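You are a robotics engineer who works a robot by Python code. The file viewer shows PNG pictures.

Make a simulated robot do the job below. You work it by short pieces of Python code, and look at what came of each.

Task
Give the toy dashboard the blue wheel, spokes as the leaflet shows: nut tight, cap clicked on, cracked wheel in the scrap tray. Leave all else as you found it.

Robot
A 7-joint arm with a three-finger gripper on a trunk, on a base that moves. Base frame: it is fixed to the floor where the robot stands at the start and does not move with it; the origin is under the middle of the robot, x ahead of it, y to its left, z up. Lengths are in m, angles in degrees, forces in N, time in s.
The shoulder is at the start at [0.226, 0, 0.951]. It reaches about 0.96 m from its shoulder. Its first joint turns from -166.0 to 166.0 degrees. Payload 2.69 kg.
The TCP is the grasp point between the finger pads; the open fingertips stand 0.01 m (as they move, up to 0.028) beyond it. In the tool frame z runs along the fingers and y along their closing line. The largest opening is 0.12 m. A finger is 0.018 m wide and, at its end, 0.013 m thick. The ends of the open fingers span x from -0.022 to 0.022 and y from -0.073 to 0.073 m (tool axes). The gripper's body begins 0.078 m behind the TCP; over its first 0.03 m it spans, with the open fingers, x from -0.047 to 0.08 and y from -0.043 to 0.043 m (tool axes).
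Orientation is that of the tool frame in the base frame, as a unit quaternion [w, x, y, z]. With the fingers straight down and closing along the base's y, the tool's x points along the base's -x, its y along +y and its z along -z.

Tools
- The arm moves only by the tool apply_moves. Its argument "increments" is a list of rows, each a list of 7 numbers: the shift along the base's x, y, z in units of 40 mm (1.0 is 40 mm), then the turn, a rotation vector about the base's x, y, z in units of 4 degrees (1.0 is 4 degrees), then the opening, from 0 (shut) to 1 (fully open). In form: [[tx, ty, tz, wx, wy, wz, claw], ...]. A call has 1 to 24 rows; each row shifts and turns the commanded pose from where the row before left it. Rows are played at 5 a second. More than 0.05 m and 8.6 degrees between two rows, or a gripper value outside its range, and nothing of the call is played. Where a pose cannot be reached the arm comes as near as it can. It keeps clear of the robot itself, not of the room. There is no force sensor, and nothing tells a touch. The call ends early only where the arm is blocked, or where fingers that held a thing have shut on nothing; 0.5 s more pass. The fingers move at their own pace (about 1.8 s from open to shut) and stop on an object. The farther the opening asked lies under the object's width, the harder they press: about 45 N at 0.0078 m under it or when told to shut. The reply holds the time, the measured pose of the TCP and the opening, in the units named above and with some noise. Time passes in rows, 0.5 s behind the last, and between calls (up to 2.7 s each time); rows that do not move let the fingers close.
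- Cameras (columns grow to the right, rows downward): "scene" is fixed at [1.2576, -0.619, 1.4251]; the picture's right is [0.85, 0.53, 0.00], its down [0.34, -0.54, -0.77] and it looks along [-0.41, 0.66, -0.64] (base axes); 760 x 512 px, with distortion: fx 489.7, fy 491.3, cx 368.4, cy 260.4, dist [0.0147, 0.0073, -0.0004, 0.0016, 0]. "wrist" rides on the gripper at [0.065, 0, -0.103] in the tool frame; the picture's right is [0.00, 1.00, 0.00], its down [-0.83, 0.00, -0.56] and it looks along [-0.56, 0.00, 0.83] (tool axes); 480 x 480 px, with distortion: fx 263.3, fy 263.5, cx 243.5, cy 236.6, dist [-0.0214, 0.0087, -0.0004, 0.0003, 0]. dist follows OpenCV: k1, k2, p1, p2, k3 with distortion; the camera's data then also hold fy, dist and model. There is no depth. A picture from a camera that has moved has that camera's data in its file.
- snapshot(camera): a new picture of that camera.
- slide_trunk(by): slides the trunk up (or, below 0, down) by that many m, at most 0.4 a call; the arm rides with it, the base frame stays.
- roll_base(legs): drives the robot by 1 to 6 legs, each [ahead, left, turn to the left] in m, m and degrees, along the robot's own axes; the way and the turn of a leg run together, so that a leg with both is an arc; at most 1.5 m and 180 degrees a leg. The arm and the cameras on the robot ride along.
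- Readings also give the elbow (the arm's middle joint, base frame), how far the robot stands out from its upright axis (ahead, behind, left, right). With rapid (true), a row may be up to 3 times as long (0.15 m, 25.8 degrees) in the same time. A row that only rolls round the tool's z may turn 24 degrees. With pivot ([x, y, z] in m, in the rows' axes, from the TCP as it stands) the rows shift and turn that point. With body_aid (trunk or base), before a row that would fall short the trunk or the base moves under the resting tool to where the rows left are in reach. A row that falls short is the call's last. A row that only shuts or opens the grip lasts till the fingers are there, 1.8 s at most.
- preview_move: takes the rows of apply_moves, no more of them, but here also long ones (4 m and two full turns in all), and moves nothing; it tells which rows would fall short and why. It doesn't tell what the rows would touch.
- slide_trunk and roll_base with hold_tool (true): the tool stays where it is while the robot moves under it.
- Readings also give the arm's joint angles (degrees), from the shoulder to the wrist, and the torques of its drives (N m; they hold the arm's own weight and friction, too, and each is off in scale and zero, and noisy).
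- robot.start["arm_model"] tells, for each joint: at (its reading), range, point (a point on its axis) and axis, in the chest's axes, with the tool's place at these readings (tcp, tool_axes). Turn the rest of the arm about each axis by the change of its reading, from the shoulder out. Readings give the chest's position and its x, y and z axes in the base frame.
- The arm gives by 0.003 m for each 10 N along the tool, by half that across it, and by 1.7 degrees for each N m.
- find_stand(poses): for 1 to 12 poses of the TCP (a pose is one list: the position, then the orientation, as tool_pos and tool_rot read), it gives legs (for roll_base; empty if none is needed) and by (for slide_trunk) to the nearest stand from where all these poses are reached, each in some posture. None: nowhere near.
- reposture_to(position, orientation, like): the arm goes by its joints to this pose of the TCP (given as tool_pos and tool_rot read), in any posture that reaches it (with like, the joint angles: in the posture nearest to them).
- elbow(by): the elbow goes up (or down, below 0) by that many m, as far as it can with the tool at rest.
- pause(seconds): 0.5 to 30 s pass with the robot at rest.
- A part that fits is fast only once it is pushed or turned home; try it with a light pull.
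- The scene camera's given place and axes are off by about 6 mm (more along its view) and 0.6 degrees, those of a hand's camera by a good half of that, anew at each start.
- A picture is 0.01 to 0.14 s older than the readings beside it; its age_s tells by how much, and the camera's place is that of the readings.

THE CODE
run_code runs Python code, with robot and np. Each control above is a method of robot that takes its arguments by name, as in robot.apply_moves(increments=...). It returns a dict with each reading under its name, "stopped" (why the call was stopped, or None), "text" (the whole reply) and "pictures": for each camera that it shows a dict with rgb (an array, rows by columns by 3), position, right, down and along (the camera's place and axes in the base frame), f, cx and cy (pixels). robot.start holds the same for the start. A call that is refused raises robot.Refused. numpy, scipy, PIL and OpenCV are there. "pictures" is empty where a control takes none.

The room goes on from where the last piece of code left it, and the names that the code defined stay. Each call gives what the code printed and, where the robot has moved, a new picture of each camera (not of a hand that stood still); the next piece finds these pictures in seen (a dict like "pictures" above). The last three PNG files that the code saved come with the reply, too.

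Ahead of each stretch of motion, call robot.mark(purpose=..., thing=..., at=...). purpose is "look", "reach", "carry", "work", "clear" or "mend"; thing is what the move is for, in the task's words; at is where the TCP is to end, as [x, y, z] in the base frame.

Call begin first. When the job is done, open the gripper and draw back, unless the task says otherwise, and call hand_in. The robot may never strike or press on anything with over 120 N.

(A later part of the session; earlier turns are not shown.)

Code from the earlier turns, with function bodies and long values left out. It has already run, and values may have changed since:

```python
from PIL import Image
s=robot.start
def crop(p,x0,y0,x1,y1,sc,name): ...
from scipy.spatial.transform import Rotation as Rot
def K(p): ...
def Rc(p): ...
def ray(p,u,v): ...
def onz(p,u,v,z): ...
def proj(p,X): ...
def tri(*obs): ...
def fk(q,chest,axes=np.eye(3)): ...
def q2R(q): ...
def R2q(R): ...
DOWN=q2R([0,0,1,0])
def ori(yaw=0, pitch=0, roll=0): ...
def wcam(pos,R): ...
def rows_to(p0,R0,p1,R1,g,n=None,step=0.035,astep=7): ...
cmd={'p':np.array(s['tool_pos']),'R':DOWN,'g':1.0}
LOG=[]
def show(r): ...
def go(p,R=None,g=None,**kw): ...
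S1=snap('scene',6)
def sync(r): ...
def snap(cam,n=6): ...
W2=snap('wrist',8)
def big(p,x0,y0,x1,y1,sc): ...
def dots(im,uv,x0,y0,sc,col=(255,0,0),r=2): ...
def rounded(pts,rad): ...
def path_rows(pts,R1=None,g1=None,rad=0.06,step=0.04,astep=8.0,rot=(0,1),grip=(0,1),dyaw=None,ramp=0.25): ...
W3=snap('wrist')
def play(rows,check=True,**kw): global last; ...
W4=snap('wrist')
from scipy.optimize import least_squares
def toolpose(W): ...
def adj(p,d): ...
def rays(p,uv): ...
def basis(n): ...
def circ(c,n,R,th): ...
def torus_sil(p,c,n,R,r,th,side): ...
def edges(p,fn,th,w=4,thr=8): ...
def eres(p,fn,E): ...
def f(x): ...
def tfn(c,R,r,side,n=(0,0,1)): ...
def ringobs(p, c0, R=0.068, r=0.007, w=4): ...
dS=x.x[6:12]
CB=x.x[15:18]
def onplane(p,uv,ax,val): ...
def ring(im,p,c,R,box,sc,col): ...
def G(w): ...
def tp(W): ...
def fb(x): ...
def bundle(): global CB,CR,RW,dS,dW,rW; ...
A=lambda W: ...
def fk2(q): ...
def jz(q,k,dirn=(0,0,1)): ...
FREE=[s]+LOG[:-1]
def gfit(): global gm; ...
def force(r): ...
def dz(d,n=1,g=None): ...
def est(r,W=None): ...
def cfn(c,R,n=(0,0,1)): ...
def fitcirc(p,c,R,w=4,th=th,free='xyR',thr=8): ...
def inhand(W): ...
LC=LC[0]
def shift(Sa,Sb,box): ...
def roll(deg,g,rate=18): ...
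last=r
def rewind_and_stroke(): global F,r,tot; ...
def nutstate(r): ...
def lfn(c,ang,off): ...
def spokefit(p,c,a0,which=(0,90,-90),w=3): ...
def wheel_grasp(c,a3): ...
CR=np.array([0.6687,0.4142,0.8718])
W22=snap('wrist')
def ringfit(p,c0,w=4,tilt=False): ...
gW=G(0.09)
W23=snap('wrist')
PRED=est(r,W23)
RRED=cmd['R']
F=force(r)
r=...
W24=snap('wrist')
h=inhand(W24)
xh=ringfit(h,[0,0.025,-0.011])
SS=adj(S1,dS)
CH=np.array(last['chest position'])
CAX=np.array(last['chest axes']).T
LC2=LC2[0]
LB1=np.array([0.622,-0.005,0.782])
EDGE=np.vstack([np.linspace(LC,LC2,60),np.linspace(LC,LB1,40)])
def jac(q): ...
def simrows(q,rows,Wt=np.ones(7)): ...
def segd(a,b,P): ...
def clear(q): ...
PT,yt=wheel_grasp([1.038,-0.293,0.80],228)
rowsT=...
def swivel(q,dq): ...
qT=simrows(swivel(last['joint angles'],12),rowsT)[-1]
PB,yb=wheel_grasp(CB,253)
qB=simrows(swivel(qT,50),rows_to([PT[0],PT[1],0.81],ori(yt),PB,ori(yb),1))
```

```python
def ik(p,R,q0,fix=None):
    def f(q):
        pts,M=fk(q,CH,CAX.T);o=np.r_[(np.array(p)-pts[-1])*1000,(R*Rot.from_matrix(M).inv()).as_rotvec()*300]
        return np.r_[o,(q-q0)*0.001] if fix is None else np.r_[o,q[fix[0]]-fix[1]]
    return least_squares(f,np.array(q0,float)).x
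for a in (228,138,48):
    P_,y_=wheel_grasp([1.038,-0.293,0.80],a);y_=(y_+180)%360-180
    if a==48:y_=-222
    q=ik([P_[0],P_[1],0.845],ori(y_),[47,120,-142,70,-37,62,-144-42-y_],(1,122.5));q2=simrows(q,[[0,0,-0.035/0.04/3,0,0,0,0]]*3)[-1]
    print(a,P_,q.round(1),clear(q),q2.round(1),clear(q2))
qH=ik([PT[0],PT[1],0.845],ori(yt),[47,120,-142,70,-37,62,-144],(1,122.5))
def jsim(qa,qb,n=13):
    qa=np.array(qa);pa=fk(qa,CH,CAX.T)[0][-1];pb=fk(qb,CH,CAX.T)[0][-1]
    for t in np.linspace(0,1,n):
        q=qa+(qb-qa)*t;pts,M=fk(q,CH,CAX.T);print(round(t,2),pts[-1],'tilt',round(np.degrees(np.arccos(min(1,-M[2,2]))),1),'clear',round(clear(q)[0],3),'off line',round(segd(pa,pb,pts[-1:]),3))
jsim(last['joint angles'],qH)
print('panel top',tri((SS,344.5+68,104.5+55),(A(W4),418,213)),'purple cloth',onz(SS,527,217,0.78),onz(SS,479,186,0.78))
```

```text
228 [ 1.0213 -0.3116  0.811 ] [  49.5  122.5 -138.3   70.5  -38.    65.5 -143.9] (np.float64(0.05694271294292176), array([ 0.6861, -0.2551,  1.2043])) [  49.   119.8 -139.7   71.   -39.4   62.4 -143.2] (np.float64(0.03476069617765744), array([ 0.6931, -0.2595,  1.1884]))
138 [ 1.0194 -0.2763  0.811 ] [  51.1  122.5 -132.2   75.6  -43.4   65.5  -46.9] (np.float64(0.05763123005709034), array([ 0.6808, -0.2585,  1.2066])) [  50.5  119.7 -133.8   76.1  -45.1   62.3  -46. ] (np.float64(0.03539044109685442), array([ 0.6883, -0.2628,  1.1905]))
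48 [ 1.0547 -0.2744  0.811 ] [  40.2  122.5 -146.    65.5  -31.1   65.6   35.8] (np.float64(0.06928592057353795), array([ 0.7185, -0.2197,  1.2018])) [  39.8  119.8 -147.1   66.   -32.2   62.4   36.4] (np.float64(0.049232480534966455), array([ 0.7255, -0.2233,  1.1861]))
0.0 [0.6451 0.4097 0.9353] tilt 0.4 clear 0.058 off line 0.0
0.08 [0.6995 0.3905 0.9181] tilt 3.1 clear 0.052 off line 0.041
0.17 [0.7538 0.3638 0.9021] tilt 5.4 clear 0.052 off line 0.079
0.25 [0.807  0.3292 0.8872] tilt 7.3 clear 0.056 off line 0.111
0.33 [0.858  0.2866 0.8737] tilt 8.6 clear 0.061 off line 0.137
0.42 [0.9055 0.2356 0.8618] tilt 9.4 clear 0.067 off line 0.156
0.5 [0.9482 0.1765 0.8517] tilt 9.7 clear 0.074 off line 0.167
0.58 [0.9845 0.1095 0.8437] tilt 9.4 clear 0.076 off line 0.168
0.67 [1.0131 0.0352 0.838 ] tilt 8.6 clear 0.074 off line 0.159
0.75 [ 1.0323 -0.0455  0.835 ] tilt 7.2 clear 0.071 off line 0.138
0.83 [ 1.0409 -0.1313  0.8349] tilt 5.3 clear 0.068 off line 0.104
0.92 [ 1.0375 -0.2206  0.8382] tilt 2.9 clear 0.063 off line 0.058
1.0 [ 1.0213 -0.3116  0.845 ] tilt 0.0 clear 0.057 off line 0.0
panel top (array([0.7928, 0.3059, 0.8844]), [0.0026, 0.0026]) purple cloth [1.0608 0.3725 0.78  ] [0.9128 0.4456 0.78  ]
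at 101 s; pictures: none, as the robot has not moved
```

```python
rows1=path_rows([[0.67,0.405,1.0],[0.82,0.34,1.045]],ori(-90),rad=0.05,step=0.04)
Q=simrows(last['joint angles'],rows1)
for q in Q:print(q.round(0),clear(q))
qH=ik([PT[0],PT[1],0.855],ori(yt),qH,(1,122.5));print(qH)
jsim(Q[-1],qH)
print(robot.preview_move(increments=rows1)['text'])
```

```text
[-11. 110. -83. 103. -68.  92.  19.] (np.float64(0.06142909608266382), array([0.7842, 0.0721, 1.1614]))
[-10. 112. -80. 100. -66.  95.  17.] (np.float64(0.06813261325342101), array([0.7823, 0.0609, 1.174 ]))
[ -7. 113. -79.  97. -65.  97.  13.] (np.float64(0.0697536741468465), array([0.7837, 0.0441, 1.1804]))
[ -3. 113. -78.  95. -65.  99.  10.] (np.float64(0.06850101598929252), array([0.7869, 0.0254, 1.1813]))
[ -1. 113. -77.  92. -66. 101.   6.] (np.float64(0.06877818290030609), array([0.789 , 0.0095, 1.1817]))
[  2. 113. -77.  88. -66. 103.   2.] (np.float64(0.06953501568532568), array([ 0.79  , -0.0031,  1.1823]))
[  2. 113. -77.  87. -66. 103.   0.] (np.float64(0.06997888152814946), array([ 0.7901, -0.0074,  1.1826]))
[  50.5939  122.5    -135.937    70.1946  -39.5102   67.1592 -143.2283]
0.0 [0.822  0.3399 1.0436] tilt 0.4 clear 0.07 off line 0.0
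0.08 [0.8578 0.3135 1.0215] tilt 2.3 clear 0.072 off line 0.029
0.17 [0.8929 0.2817 0.9999] tilt 4.0 clear 0.075 off line 0.055
0.25 [0.9264 0.2443 0.979 ] tilt 5.3 clear 0.079 off line 0.078
0.33 [0.9576 0.2014 0.9591] tilt 6.3 clear 0.083 off line 0.096
0.42 [0.9857 0.1528 0.9401] tilt 6.9 clear 0.088 off line 0.109
0.5 [1.0098 0.0989 0.9225] tilt 7.2 clear 0.094 off line 0.116
0.58 [1.029  0.0398 0.9063] tilt 7.0 clear 0.094 off line 0.117
0.67 [ 1.0425 -0.0239  0.8917] tilt 6.4 clear 0.09 off line 0.111
0.75 [ 1.0492 -0.0918  0.8791] tilt 5.4 clear 0.085 off line 0.096
0.83 [ 1.0484 -0.163   0.8686] tilt 4.0 clear 0.079 off line 0.073
0.92 [ 1.0393 -0.2366  0.8605] tilt 2.2 clear 0.071 off line 0.041
1.0 [ 1.0213 -0.3116  0.855 ] tilt 0.0 clear 0.061 off line 0.0
every row is in reach
at 101 s; pictures: scene, wrist
```

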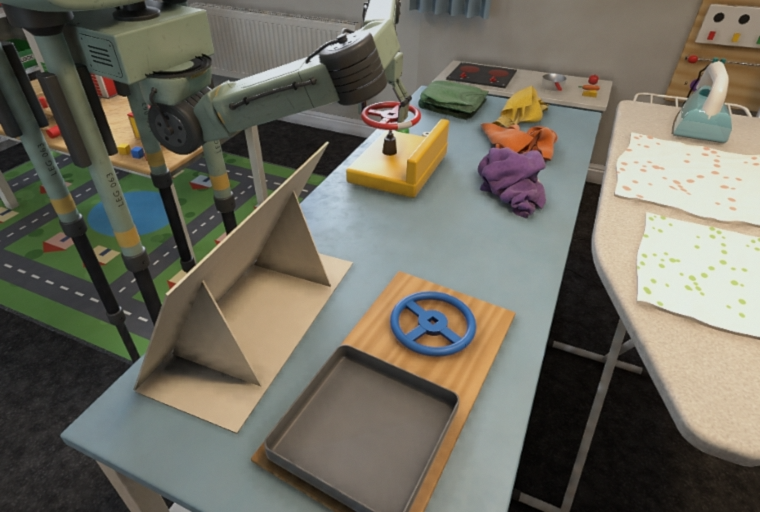

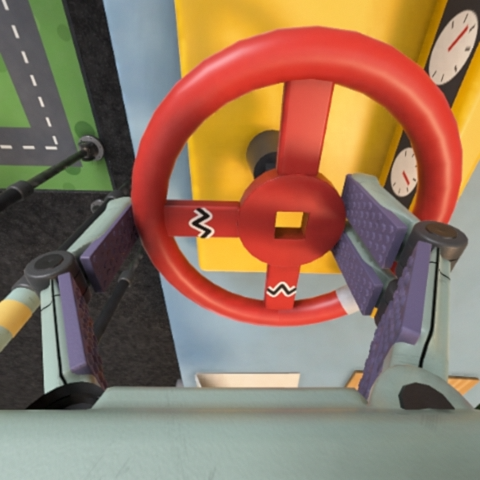

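```python
def repo(p,R,q):
    global last
    r=robot.reposture_to(position=[float(v) for v in p],orientation=[float(v) for v in R2q(R)],like=[float(v) for v in q]);last=r;LOG.append(r)
    cmd['p']=np.array(p,float);cmd['R']=R;show(r);print(' wanted',np.round(q,1),'clear',clear(r['joint angles']));est(r);return r
def minclear(qa,qb): return min(clear(np.array(qa)+(np.array(qb)-qa)*t)[0] for t in np.linspace(0,1,15))
robot.mark(purpose='carry',thing='cracked wheel',at=[PT[0],PT[1],0.81])
r=play(rows1)
qH1=ik([PT[0],PT[1],0.94],ori(yt),qH,(1,122.0));mc=minclear(r['joint angles'],qH1);print(mc);assert mc>0.035
r=repo([PT[0],PT[1],0.94],ori(yt),qH1);force(r)
W25=snap('wrist');h=inhand(W25);ringfit(h,[0,0.025,-0.011],tilt=True)
a=big(W25,0,0,480,400,2.5);p=A(W25);ring(a,p,[1.038,-0.293,0.80],0.0755,(0,0),2.5,(0,255,0))
dots(a,proj(p,[[0.9273,-0.191,0.81],[1.1376,-0.1836,0.81],[0.9388,-0.4024,0.81],[1.1472,-0.398,0.81]]),0,0,2.5,(0,0,255),4);Image.fromarray(a).save('a.png')
```

```text
stopped None | t 102.6 pos [0.8215, 0.3378, 1.0451] rot [-0.002, 0.708, 0.706, 0.001] gap 0.1012
 q [2.6, 113.6, -77.0, 86.9, -66.4, 103.0, -0.1] 
 tau [0.23, 16.91, 8.75, -3.72, -0.22, -0.06, -0.15] elbow [0.7859, -0.009, 1.1857] chest [0.3614, -0.0293, 1.0331]
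 err mm [ 1.5 -2.2  0.1] deg [ 0.24  0.08 -0.16]
0.07164846431408324
stopped None | t 105.9 pos [1.0215, -0.3122, 0.9411] rot [0.0, 0.361, 0.932, -0.001] gap 0.1012
 q [56.8, 120.2, -115.8, 65.5, -51.8, 82.4, -138.7] 
 tau [-0.11, 20.56, 7.09, -6.32, 0.03, -0.03, -0.09] elbow [0.6623, -0.2788, 1.2035] chest [0.3614, -0.0293, 1.0334]
 wanted [  56.   122.  -119.1   65.8  -48.6   80.9 -140.1] clear (np.float64(0.09717962597790349), array([ 0.6632, -0.278 ,  1.2009]))
est [ 1.0222 -0.3116  0.94  ] minus cmd mm [ 1. -0. -0.]
torque resid [ 0.06  0.53 -0.49] upward force on tool N -0.7
ring [-0.0001  0.0249 -0.0108] tilt deg [ 0.07 -0.74] 143
at 106 s; pictures: scene, wrist, a.png
```

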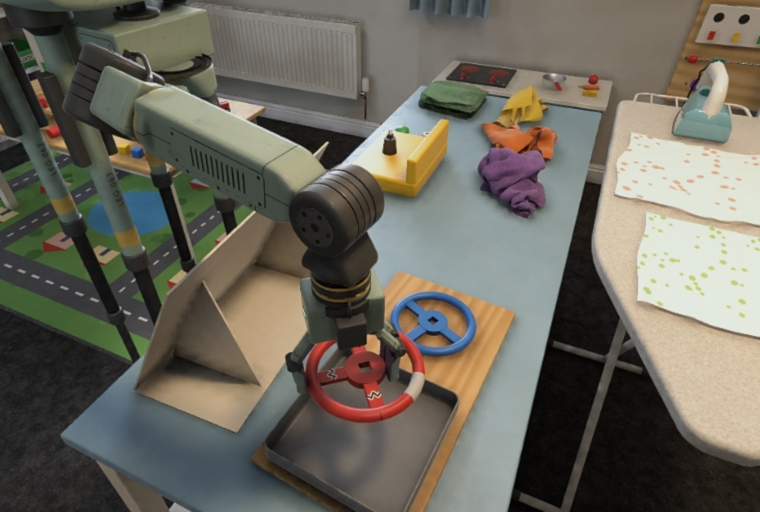

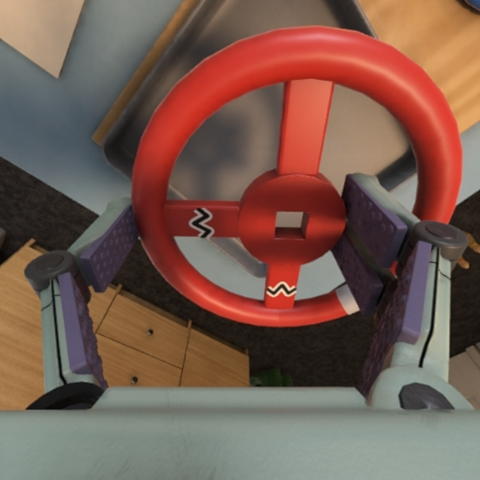

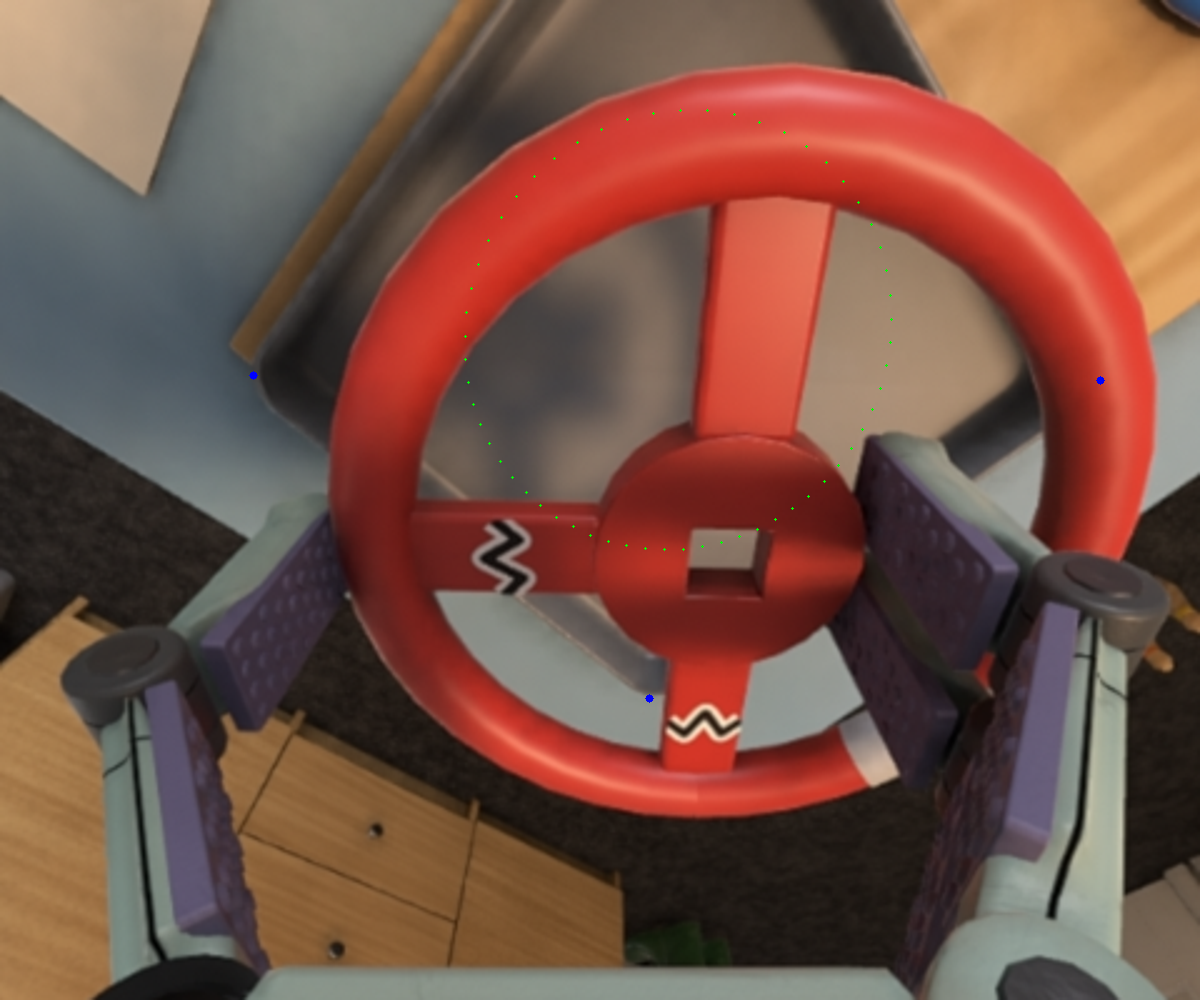

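```python
FREE.append(last);gfit()
qH2=ik([PT[0],PT[1],0.83],ori(yt),qH,(2,-141));print(qH2,clear(qH2))
r=repo([PT[0],PT[1],0.83],ori(yt),qH2);F0=force(r)
assert clear(r['joint angles'])[0]>0.03
r=play(path_rows([[PT[0],PT[1],0.809]],step=0.009));F=force(r);print(clear(r['joint angles']))
for i in range(4):
    if F-F0>1.7 or clear(r['joint angles'])[0]<0.012:break
    r=dz(-0.0025);F=force(r);print(clear(r['joint angles']))
W26=snap('wrist');est(r,W26);h=inhand(W26);ringfit(h,[0,0.025,-0.011],tilt=True)
```

```text
[  48.3195  122.0724 -141.       70.7656  -36.5742   63.4571 -144.5673] (np.float64(0.04942681435861225), array([ 0.6911, -0.2525,  1.201 ]))
stopped None | t 106.8 pos [1.02, -0.3122, 0.8288] rot [0.0, 0.361, 0.932, -0.001] gap 0.1012
 q [57.2, 112.3, -119.2, 70.5, -58.0, 72.7, -135.1] 
 tau [0.5, 21.13, 7.28, -5.2, -0.07, -0.13, -0.11] elbow [0.6732, -0.2969, 1.1554] chest [0.3613, -0.0292, 1.0335]
 wanted [  48.3  122.1 -141.    70.8  -36.6   63.5 -144.6] clear (np.float64(0.021602756138904403), array([ 0.672 , -0.2973,  1.1538]))
est [ 1.0213 -0.3121  0.8288] minus cmd mm [ 0.  -0.5 -1.2]
torque resid [-0.01  0.11 -0.08] upward force on tool N -0.1
Traceback (most recent call last):
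  File "code48", line 5, in <module>
    assert clear(r['joint angles'])[0]>0.03
           ^^^^^^^^^^^^^^^^^^^^^^^^^^^^^^^^
AssertionError
at 107 s; pictures: scene, wrist
```

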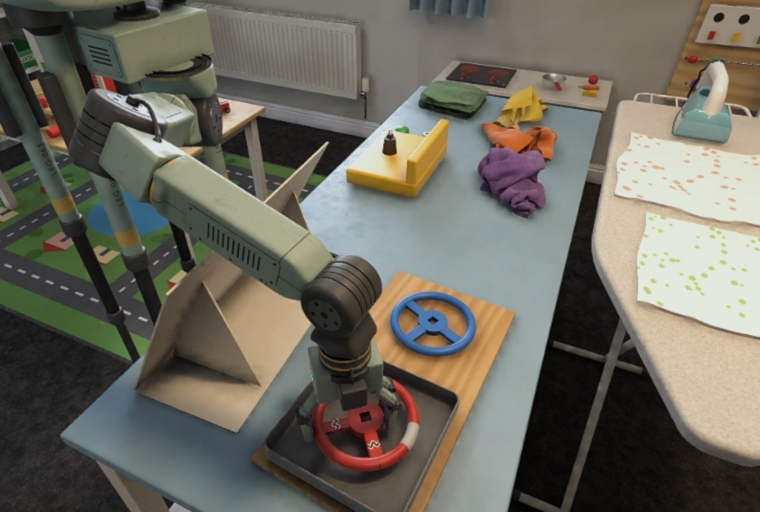

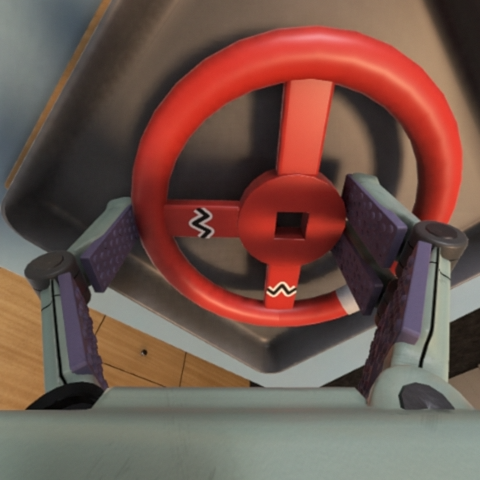

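```python
FREE.append(last);gfit()
r=robot.elbow(by=0.045);last=r;show(r);print(clear(r['joint angles']));F0=force(r);cmd['p']=est(r)
assert clear(r['joint angles'])[0]>0.035
r=play(path_rows([[PT[0],PT[1],0.809]],step=0.009));F=force(r);print(clear(r['joint angles']))
for i in range(4):
    if F>1.9 or clear(r['joint angles'])[0]<0.012:break
    r=dz(-0.0025);F=force(r);print(clear(r['joint angles']))
W26=snap('wrist');est(r,W26);h=inhand(W26);ringfit(h,[0,0.025,-0.011],tilt=True)
```

```text
stopped None | t 107.8 pos [1.0226, -0.3122, 0.8309] rot [0.001, 0.357, 0.934, -0.001] gap 0.1012
 q [49.9, 120.7, -137.5, 70.6, -40.1, 64.6, -143.0] 
 tau [-0.06, 21.61, 4.69, -7.19, -0.15, 0.0, -0.07] elbow [0.6874, -0.2619, 1.1958] chest [0.3614, -0.0292, 1.0332]
(np.float64(0.04540717994465024), array([ 0.6882, -0.2601,  1.1945]))
torque resid [ 0.13 -0.29 -0.37] upward force on tool N -0.3
est [ 1.0227 -0.3118  0.83  ] minus cmd mm [ 1.5 -0.2 -0. ]
stopped None | t 109.0 pos [1.0201, -0.3116, 0.8096] rot [0.001, 0.357, 0.934, 0.0] gap 0.1012
 q [52.1, 117.2, -133.0, 71.1, -46.0, 64.8, -140.2] 
 tau [0.19, 20.03, 5.43, -6.07, 0.02, -0.25, -0.16] elbow [0.6842, -0.2741, 1.1753] chest [0.3613, -0.0293, 1.0334]
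 err mm [-1.2 -0.   0.6] deg [-0.04 -0.11  0.16]
torque resid [-1.45 -0.25  0.2 ] upward force on tool N 2.1
(np.float64(0.02684769155221642), array([ 0.6859, -0.274 ,  1.1763]))
est [ 1.0206 -0.3123  0.8101] minus cmd mm [-0.6 -0.7  1.1]
ring [-0.0001  0.0248 -0.0109] tilt deg [ 0.17 -0.77] 122
at 109 s; pictures: scene, wrist
```

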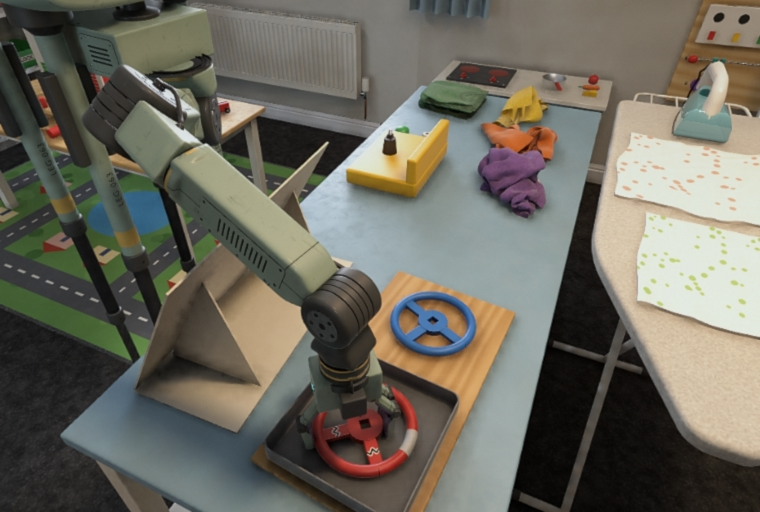

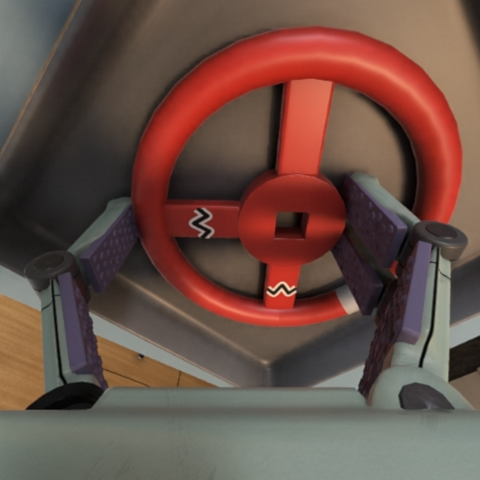

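```python
ab=spokefit(SS,CB+[0,0,0.002],253,w=2)
PB,yb=wheel_grasp(CB,ab);print(PB,yb)
robot.mark(purpose='clear',thing='cracked wheel',at=[PT[0],PT[1],0.88])
r=play([[0,0,0,0,0,0,G(0.113)]])
robot.mark(purpose='reach',thing='blue wheel',at=PB.tolist())
r=play(path_rows([[PT[0],PT[1],0.89],[PB[0],PB[1],0.885],[PB[0],PB[1],0.855]],ori(yb),rad=[0.04,0.03],step=0.04,rot=(0.2,0.9),ramp=0.3))
print(clear(r['joint angles']));force(r)
W27=snap('wrist');est(r,W27);xb=ringfit(A(W27),CB);ab=spokefit(A(W27),xb[:3]+[0,0,0.002],ab)
h=inhand(W27);xh=ringfit(h,[0,0.025,-0.061]);ringfit(h,xh[:3],tilt=True);spokefit(h,xh[:3]+[0,0,0.002],270)
crop(W27,200,110,360,270,7,'a.png')
```

```text
spoke angle 252.22 [0.0084 0.0001 0.0003] 86
[ 1.0192 -0.0784  0.805 ] -17.778357185320147
stopped None | t 109.8 pos [1.0202, -0.3115, 0.8082] rot [0.001, 0.357, 0.934, 0.0] gap 0.1134
 q [52.1, 117.1, -133.0, 71.1, -46.1, 64.6, -140.2] 
 tau [0.17, 21.66, 5.62, -6.48, -0.03, -0.08, -0.13] elbow [0.6862, -0.2726, 1.1756] chest [0.3614, -0.0293, 1.0334]
 err mm [-1.1  0.1 -0.8] deg [-0.04 -0.11  0.16]
stopped None | t 112.5 pos [1.0172, -0.0773, 0.8551] rot [0.001, 0.157, 0.988, -0.002] gap 0.1134
 q [49.1, 108.6, -100.7, 89.6, -71.3, 80.1, -124.7] 
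 tau [0.01, 17.51, 9.35, -2.84, -0.05, -0.21, -0.08] elbow [0.713, -0.2655, 1.1392] chest [0.3613, -0.0293, 1.033]
 err mm [-2.   1.1  0.1] deg [-0.24 -0.08 -0.28]
(np.float64(0.03332773128143941), array([ 0.713 , -0.2652,  1.1417]))
torque resid [-0.36  0.25  0.57] upward force on tool N 0.4
est [ 1.0169 -0.0774  0.8554] minus cmd mm [-2.3  1.   0.4]
ring [ 1.0261 -0.055   0.7951] tilt deg [0. 0.] 170
spoke angle 252.41 [ 0.009   0.0002 -0.0002] 77
ring [ 0.0031  0.0255 -0.0613] tilt deg [0. 0.] 167
ring [ 0.0031  0.0254 -0.0612] tilt deg [ 0.16 -0.15] 168
spoke angle 270.13 [ 0.009   0.0004 -0.0001] 69
at 112 s; pictures: scene, wrist, a.png
```

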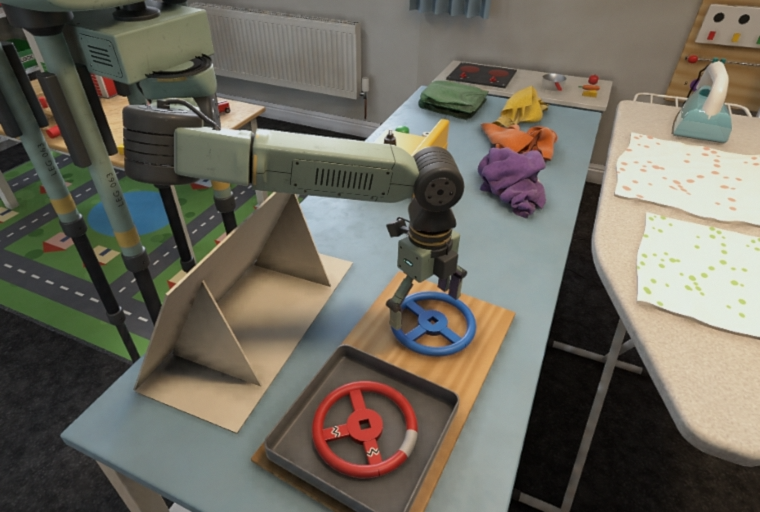

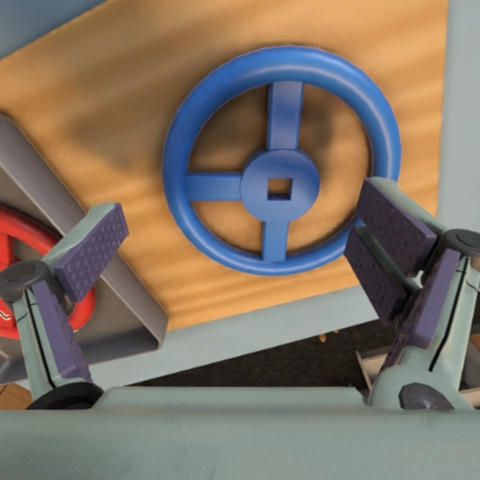

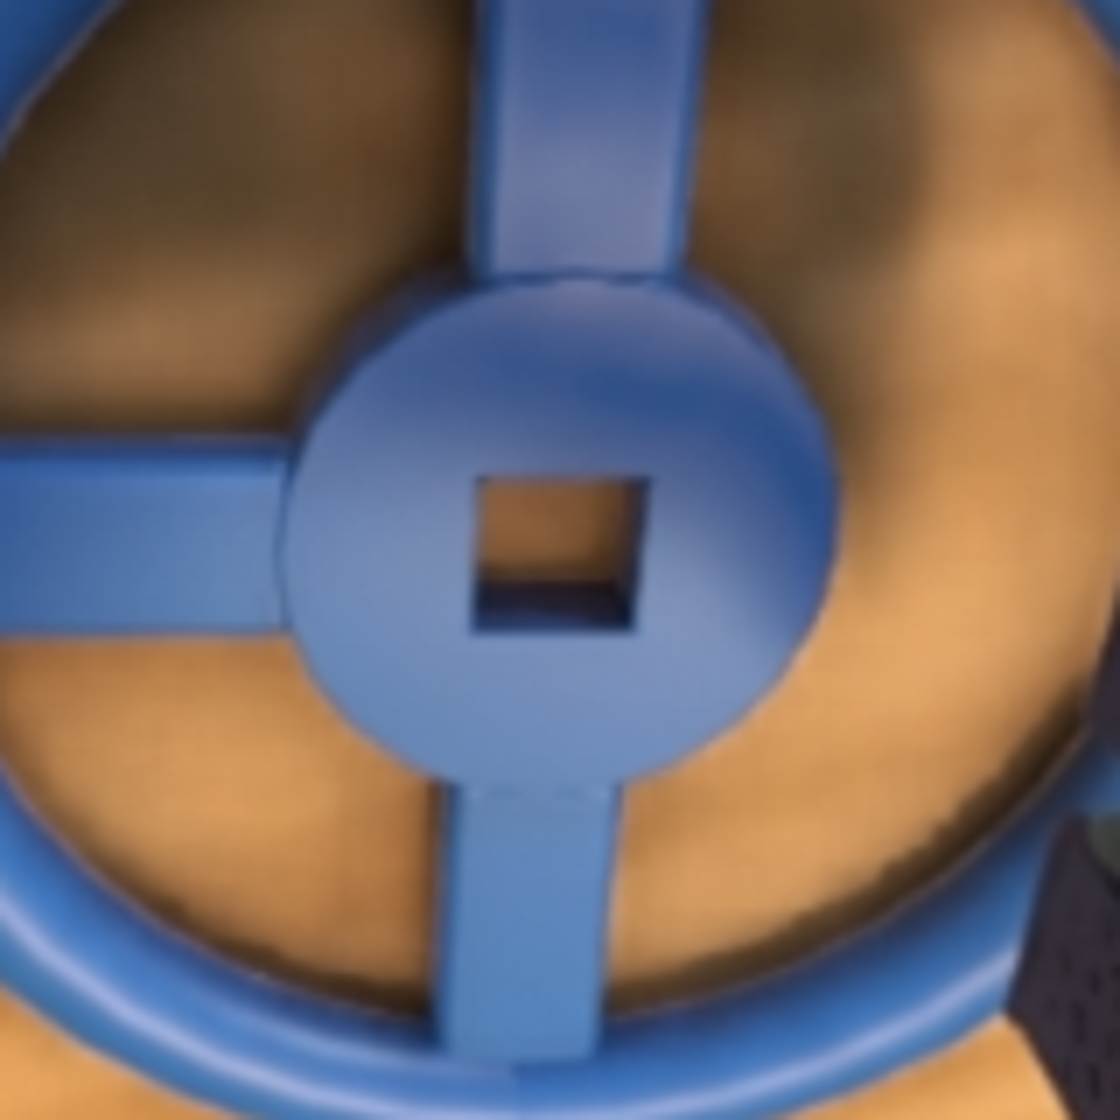

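```python
FREE.append(last);gfit()
PB=np.array([1.0197,-0.0784,0.8052])
r=robot.elbow(by=0.075);last=r;print(r['joint angles'],clear(r['joint angles']));cmd['p']=(est(r)+np.array([1.0172,-0.0775,0.8553]))/2
assert clear(r['joint angles'])[0]>0.07
r=play(path_rows([PB],step=0.018));force(r);print(clear(r['joint angles']))
W28=snap('wrist');est(r,W28)
h=inhand(W28);xh=ringfit(h,[0,0.025,-0.011]);spokefit(h,xh[:3]+[0,0,0.002],270)
```

```text
[42.9, 123.6, -119.9, 89.5, -52.6, 65.8, -133.1] (np.float64(0.07889384447901306), array([ 0.7095, -0.2168,  1.2177]))
est [ 1.0187 -0.0778  0.8551] minus cmd mm [-0.5  0.6  0.1]
stopped None | t 114.9 pos [1.0184, -0.0775, 0.8051] rot [0.001, 0.153, 0.988, -0.001] gap 0.1134
 q [45.2, 113.3, -114.3, 90.0, -65.0, 67.8, -127.5] 
 tau [0.22, 18.49, 7.87, -4.59, -0.08, -0.14, -0.19] elbow [0.7243, -0.242, 1.1621] chest [0.3602, -0.0303, 1.0322]
 err mm [-1.3  0.9 -0.1] deg [-0.13 -0.1   0.17]
torque resid [ 0.21 -0.28 -0.41] upward force on tool N -0.2
(np.float64(0.031111840890416395), array([ 0.7218, -0.2445,  1.1622]))
est [ 1.018  -0.0787  0.8045] minus cmd mm [-1.7 -0.3 -0.7]
ring [ 0.0021  0.0253 -0.0106] tilt deg [0. 0.] 130
spoke angle 270.26 [ 0.0088 -0.0002 -0.0005] 67
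at 115 s; pictures: scene, wrist
```

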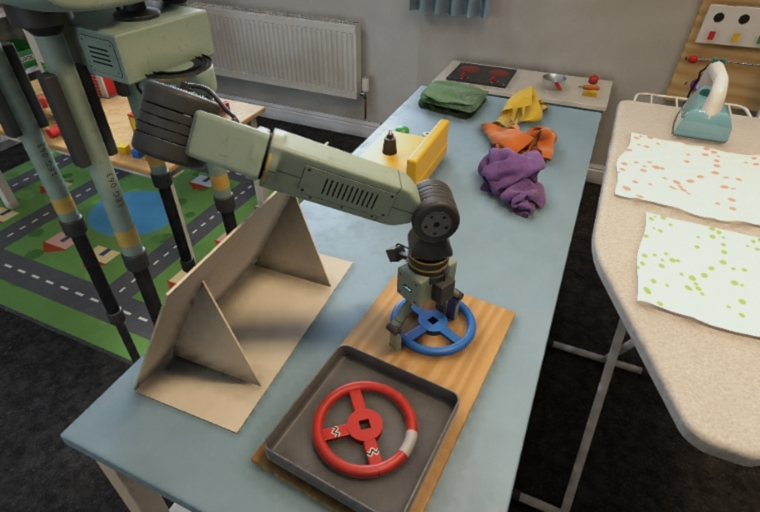

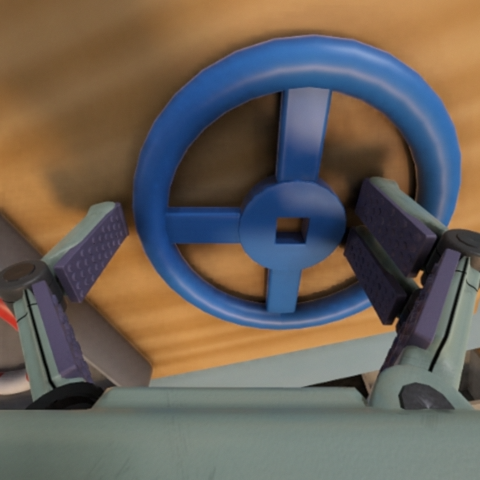

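```python
cmd['p']=np.array([1.0182,-0.0784,0.8047])
r=play([[0.002/0.04,-0.0006/0.04,0.0003/0.04,0,0,0,cmd['g']],[0,0,0,0,0,0,gW]]);force(r);print(clear(r['joint angles']))
W29=snap('wrist');est(r,W29)
h=inhand(W29);xh=ringfit(h,[0,0.025,-0.011]);ringfit(h,xh[:3],tilt=True);spokefit(h,xh[:3]+[0,0,0.002],270)
print(PRED)
rowsB=path_rows([[cmd['p'][0],cmd['p'][1],1.0],[0.96,0.25,1.04],[PRED[0],PRED[1],1.0],[PRED[0],PRED[1],0.93]],RRED,rad=[0.1,0.15,0.06],step=0.046,rot=(0.1,0.9),ramp=0.16)
print(len(rowsB))
for q in simrows(r['joint angles'],rowsB)[::2]:print(q.round(0),clear(q),fk(q,CH,CAX.T)[0][-1])
```

```text
stopped None | t 116.0 pos [1.0208, -0.0783, 0.8063] rot [0.001, 0.153, 0.988, -0.001] gap 0.101
 q [45.6, 111.9, -112.6, 89.2, -66.4, 69.3, -127.4] 
 tau [0.59, 17.6, 7.41, -3.92, -0.18, -0.08, -0.22] elbow [0.7202, -0.2473, 1.1561] chest [0.3601, -0.0303, 1.0322]
 err mm [0.6 0.7 1.3] deg [-0.13 -0.1   0.17]
torque resid [-0.77 -0.93  0.08] upward force on tool N 2.1
(np.float64(0.027617916385726263), array([ 0.7225, -0.2479,  1.1548]))
est [ 1.0212 -0.0792  0.8055] minus cmd mm [ 1.  -0.2  0.5]
ring [-0.0003  0.025  -0.0122] tilt deg [0. 0.] 138
ring [-0.0003  0.0249 -0.012 ] tilt deg [ 0.17 -0.41] 138
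spoke angle 269.55 [ 0.009   0.0004 -0.0003] 62
[0.6433 0.4106 0.8825]
22
[  46.  113. -112.   89.  -65.   70. -128.] (np.float64(0.0354637287715507), array([ 0.7198, -0.2475,  1.1613])) [ 1.0223 -0.0788  0.8194]
[  47.  118. -107.   88.  -61.   76. -130.] (np.float64(0.07478204792959113), array([ 0.707 , -0.2429,  1.1907])) [ 1.0223 -0.0788  0.8848]
[  46.  124. -103.   84.  -54.   83. -124.] (np.float64(0.13046081715728958), array([ 0.6956, -0.222 ,  1.2301])) [ 1.0188 -0.0599  0.972 ]
[  39.  129. -102.   83.  -50.   85. -109.] (np.float64(0.16117269401154088), array([ 0.7024, -0.1819,  1.2554])) [1.0047 0.0173 1.0128]
[  29.  132. -104.   82.  -47.   85.  -93.] (np.float64(0.16083818663725213), array([ 0.7176, -0.1337,  1.2661])) [0.9884 0.1062 1.0236]
[  19.  134. -106.   81.  -45.   85.  -77.] (np.float64(0.15715540247562043), array([ 0.7256, -0.0838,  1.2741])) [0.9595 0.1918 1.0313]
[  11.  136. -107.   84.  -42.   83.  -60.] (np.float64(0.1631638565014858), array([ 0.7188, -0.0443,  1.2869])) [0.9053 0.2644 1.0316]
[   5.  141. -107.   91.  -38.   79.  -42.] (np.float64(0.17683437504334232), array([ 0.6999, -0.0168,  1.3049])) [0.8314 0.3164 1.0246]
[  -2.  145. -108.   97.  -35.   74.  -25.] (np.float64(0.19038548031137686), array([0.6772, 0.0112, 1.3207])) [0.7507 0.3573 1.0144]
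[ -12.  146. -110.  100.  -33.   71.   -8.] (np.float64(0.1988717225311612), array([0.6587, 0.049 , 1.3262])) [0.6711 0.3977 0.9991]
[ -19.  143. -115.  104.  -38.   64.   -1.] (np.float64(0.19059263309108226), array([0.668 , 0.0754, 1.3111])) [0.6454 0.4107 0.9444]
at 116 s; pictures: scene, wrist
```

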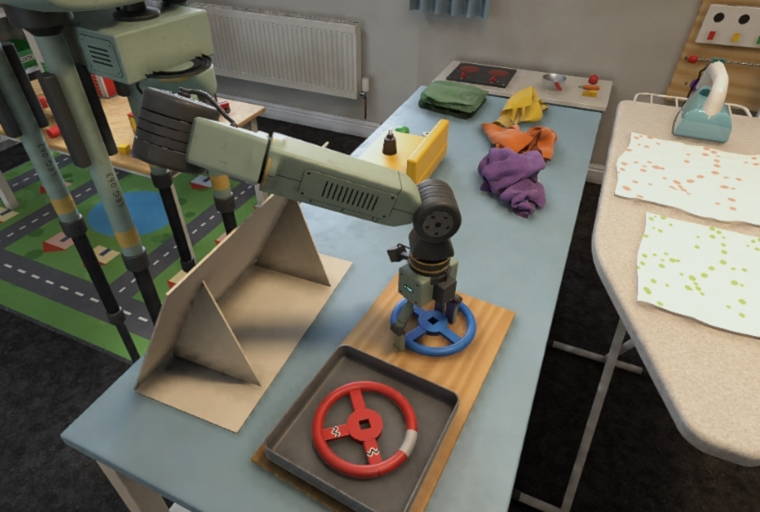

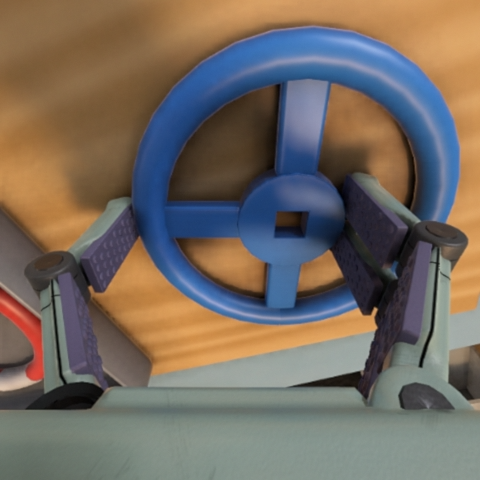

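```python
h=inhand(W22)
for z in(0.001,0.003,0.005):fitcirc(h,onz(h,219.5+549/7,139.5+708/7,z),0.004,w=2)
hole=np.array([[429,518],[653,520],[406,697]])/7+[219.5,139.5];print(onplane(h,hole,2,-0.009))
robot.mark(purpose='carry',thing='blue wheel',at=[PRED[0],PRED[1],0.884])
RB=ori(-81.5)
rowsB=path_rows([[cmd['p'][0],cmd['p'][1],0.98],[0.96,0.25,1.01],[PRED[0],PRED[1],0.985],[PRED[0],PRED[1],0.92]],RB,rad=[0.1,0.15,0.05],step=0.046,rot=(0.1,0.9),ramp=0.2);print(len(rowsB))
r=play(rowsB);force(r);print(clear(r['joint angles']))
W30=snap('wrist');est(r,W30)
h=inhand(W30);xh=ringfit(h,[0,0.025,-0.012]);ringfit(h,xh[:3],tilt=True);spokefit(h,xh[:3]+[0,0,0.002],270)
crop(W30,220,120,380,280,7,'a.png')
S30=snap('scene');print(shift(S1,S30,(300,236,364,300)),shift(S1,S30,(380,160,444,200)));crop(S30,355,95,435,170,12,'b.png')
```

```text
circle [0.0024 0.0275 0.001  0.0045] n 78 90
circle [0.001  0.027  0.003  0.0044] n 78 90
circle [-0.0004  0.0265  0.005   0.0043] n 78 90
[[-0.0057  0.02   -0.009 ]
 [-0.0056  0.0351 -0.009 ]
 [ 0.0089  0.0195 -0.009 ]]
22
stopped None | t 120.8 pos [0.6435, 0.4116, 0.9203] rot [0.0, 0.653, 0.757, 0.001] gap 0.101
 q [-12.3, 107.0, -84.7, 105.6, -72.2, 90.3, 20.3] 
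 tau [0.5, 15.01, 9.69, -2.96, -0.09, -0.16, -0.19] elbow [0.7863, 0.0791, 1.1401] chest [0.3603, -0.0302, 1.0323]
 err mm [0.2 1.  0.3] deg [ 0.09 -0.07 -0.06]
torque resid [0.21 0.42 0.12] upward force on tool N -0.9
(np.float64(0.04887314045606661), array([0.7891, 0.0793, 1.1415]))
est [0.6437 0.4105 0.9192] minus cmd mm [ 0.3 -0.1 -0.8]
ring [-0.0003  0.0251 -0.0121] tilt deg [0. 0.] 148
ring [-0.      0.025  -0.0118] tilt deg [ 0.65 -0.21] 176
spoke angle 269.53 [ 0.0088  0.0002 -0.0002] 57
[-0.01 -0.04] [-0.73 -0.18]
at 121 s; pictures: scene, wrist, a.png, b.png
```

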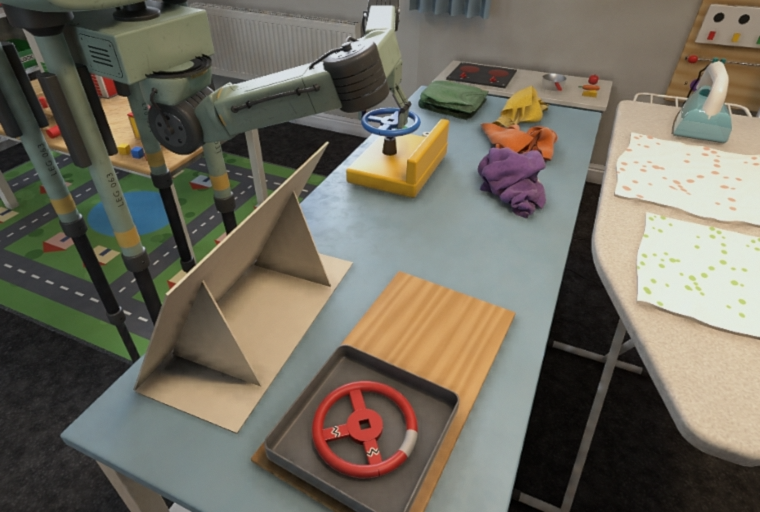

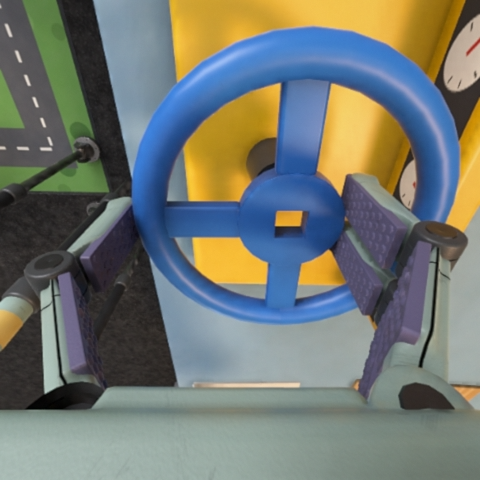

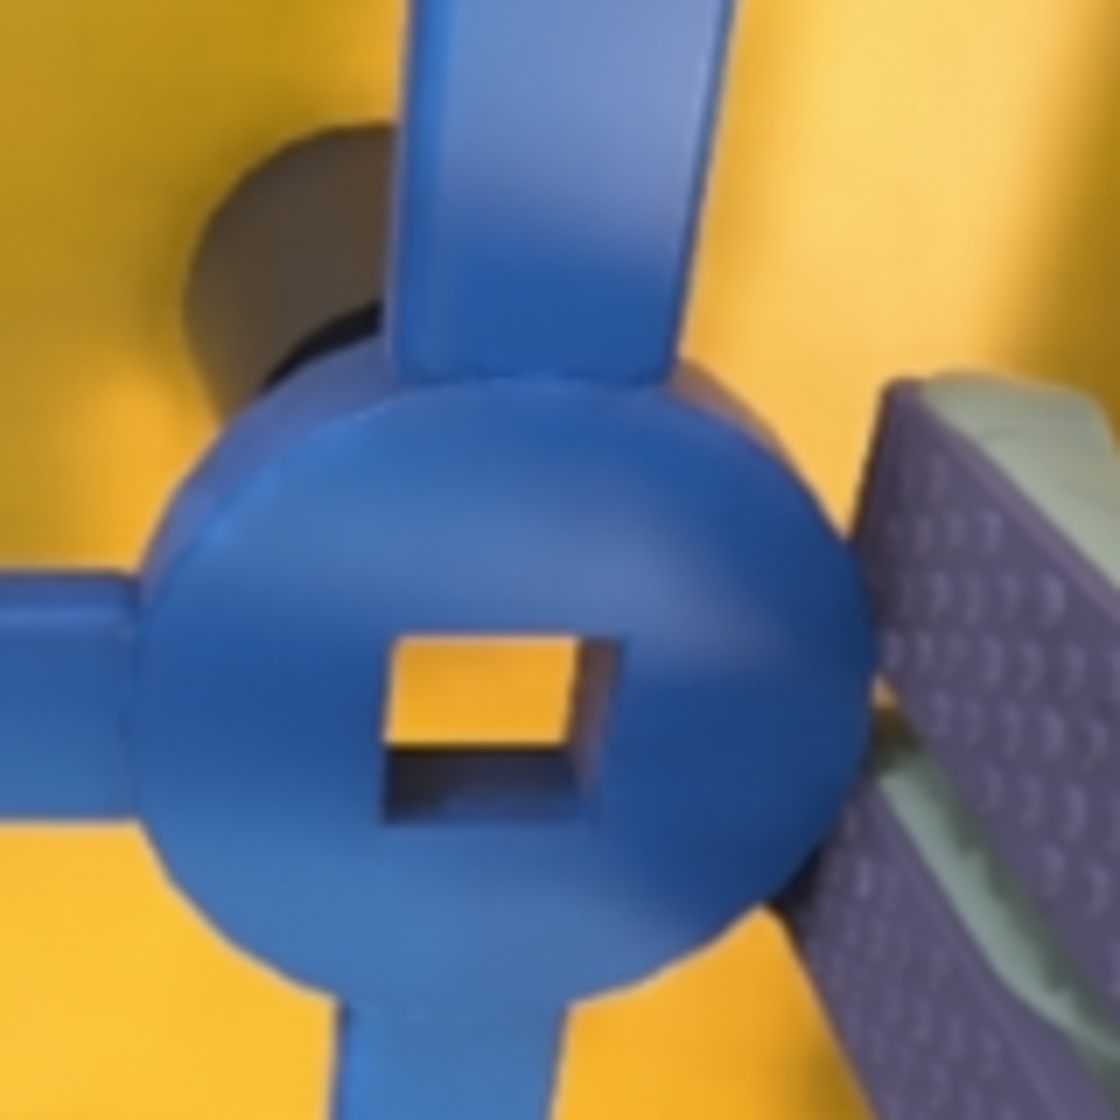

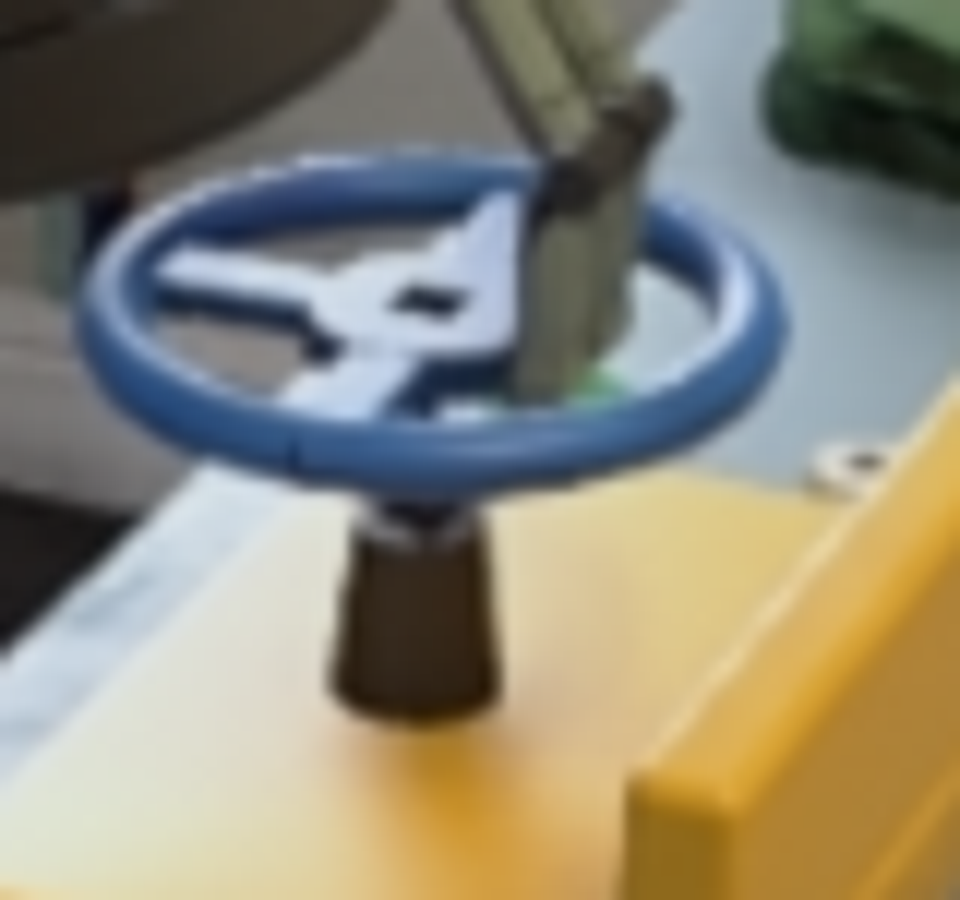

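```python
FREE.append(last);gfit()
r=play(path_rows([[PRED[0],PRED[1],0.9]],step=0.007));force(r)
W31=snap('wrist');p=est(r,W31);h=inhand(W31)
zs=0.8857-p[2];x1=fitcirc(h,[0,0.025,zs],0.0044,w=4);xh=ringfit(h,[0,0.025,-0.012])
box=(255,185,325,255);a=big(h,*box,12);ring(a,h,x1[:3],x1[3],box,12,(255,0,0));ring(a,h,[-0.0002,0.0252,zs],0.0044,box,12,(0,255,0));Image.fromarray(a).save('a.png')
```

```text
stopped None | t 121.9 pos [0.6442, 0.4096, 0.8997] rot [0.001, 0.652, 0.758, 0.0] gap 0.101
 q [-12.1, 105.8, -86.4, 106.5, -73.9, 88.8, 20.6] 
 tau [0.44, 15.2, 9.89, -2.51, -0.23, -0.15, -0.09] elbow [0.7895, 0.0783, 1.1333] chest [0.3603, -0.0302, 1.0323]
 err mm [ 0.9 -1.  -0.3] deg [-0.07 -0.09  0.1 ]
torque resid [0.3  0.52 0.35] upward force on tool N -1.1
est [0.6449 0.4099 0.8996] minus cmd mm [ 1.6 -0.7 -0.4]
circle [-0.0004  0.0228 -0.0139  0.0045] n 45 90
ring [-0.0003  0.0251 -0.0121] tilt deg [0. 0.] 144
at 122 s; pictures: scene, wrist, a.png
```

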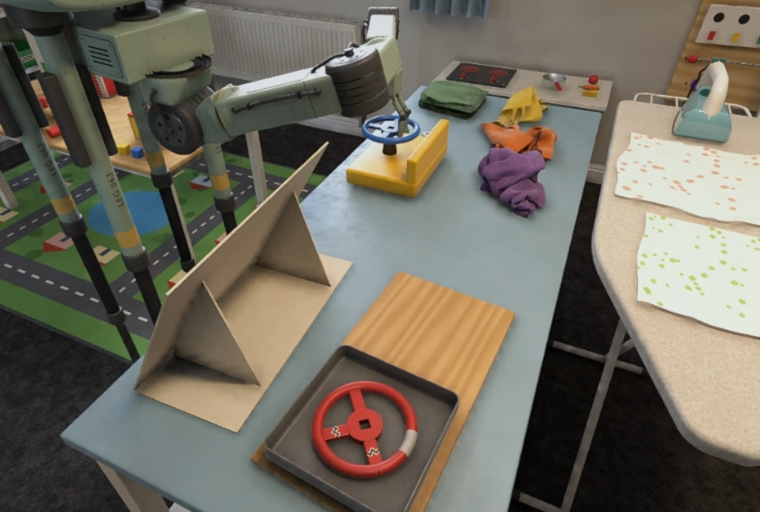

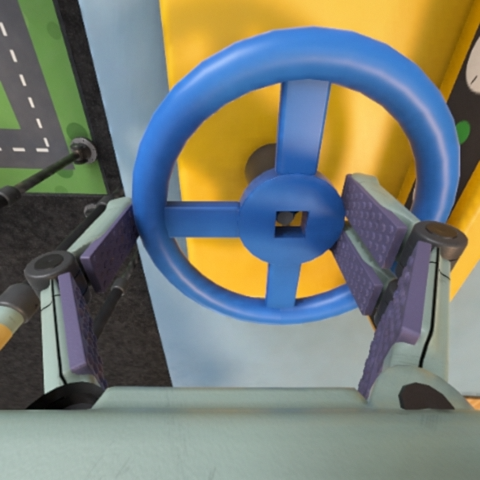

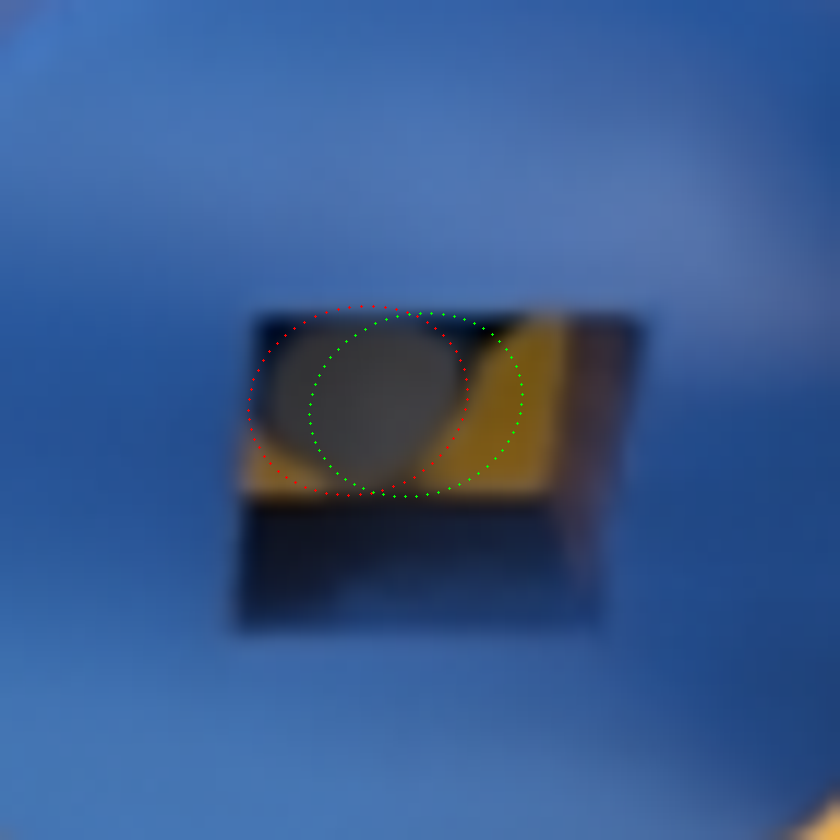

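```python
r=play([[-0.0016/0.04,-0.0002/0.04,-0.001/0.04,0,0,0,gW],[-0.0005/0.04,0,-0.002/0.04,0,0,0,gW],[0,0,-0.003/0.04,0,0,0,gW],[0,0,-0.003/0.04,0,0,0,gW]]);F=force(r)
W32=snap('wrist');p=est(r,W32);h=inhand(W32);zs=0.8857-p[2];x1=fitcirc(h,[0,0.025,zs],0.0044,w=3)
if F<2:
    r=play([[0,0,-0.003/0.04,0,0,0,gW]]*2+[[0,0,-0.002/0.04,0,0,0,gW]]*2);F=force(r)
    W32=snap('wrist');p=est(r,W32);h=inhand(W32);zs=0.8857-p[2];x1=fitcirc(h,[0,0.025,zs],0.0044,w=3)
ringfit(h,[0,0.025,-0.012],tilt=True);ringfit(A(W32),CR)
box=(255,185,325,255);Image.fromarray(np.hstack([big(W23,*box,10),big(W32,*box,10)])).save('a.png')
```

```text
stopped None | t 123.1 pos [0.6427, 0.4104, 0.8911] rot [-0.001, 0.653, 0.757, 0.0] gap 0.101
 q [-12.4, 105.2, -87.3, 107.0, -74.7, 88.0, 21.1] 
 tau [-0.12, 14.72, 9.49, -2.44, -0.21, -0.15, -0.1] elbow [0.7938, 0.0793, 1.1281] chest [0.3603, -0.0303, 1.0323]
 err mm [1.5 0.  0.1] deg [ 0.07  0.09 -0.06]
torque resid [-0.21  0.1   0.31] upward force on tool N 0.2
est [0.6431 0.41   0.8904] minus cmd mm [ 1.9 -0.3 -0.6]
circle [ 0.0002  0.0248 -0.0047  0.0046] n 53 90
stopped None | t 124.1 pos [0.6426, 0.411, 0.8842] rot [0.001, 0.653, 0.757, 0.002] gap 0.101
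 q [-12.4, 104.8, -88.1, 107.5, -75.5, 87.4, 21.5] 
 tau [-0.08, 14.49, 8.6, -1.82, 0.12, -0.22, -0.13] elbow [0.7938, 0.0811, 1.1244] chest [0.3602, -0.0304, 1.0324]
 err mm [1.4 0.6 3.2] deg [ 0.1  -0.24 -0.06]
torque resid [-0.45 -0.8   0.84] upward force on tool N 2.2
est [0.6426 0.4097 0.8834] minus cmd mm [ 1.4 -0.6  2.4]
circle [-0.0002  0.0255  0.0023  0.0044] n 68 90
ring [ 0.      0.025  -0.0117] tilt deg [ 0.75 -0.3 ] 166
ring [0.6666 0.4128 0.8718] tilt deg [0. 0.] 136
at 124 s; pictures: scene, wrist, a.png
```

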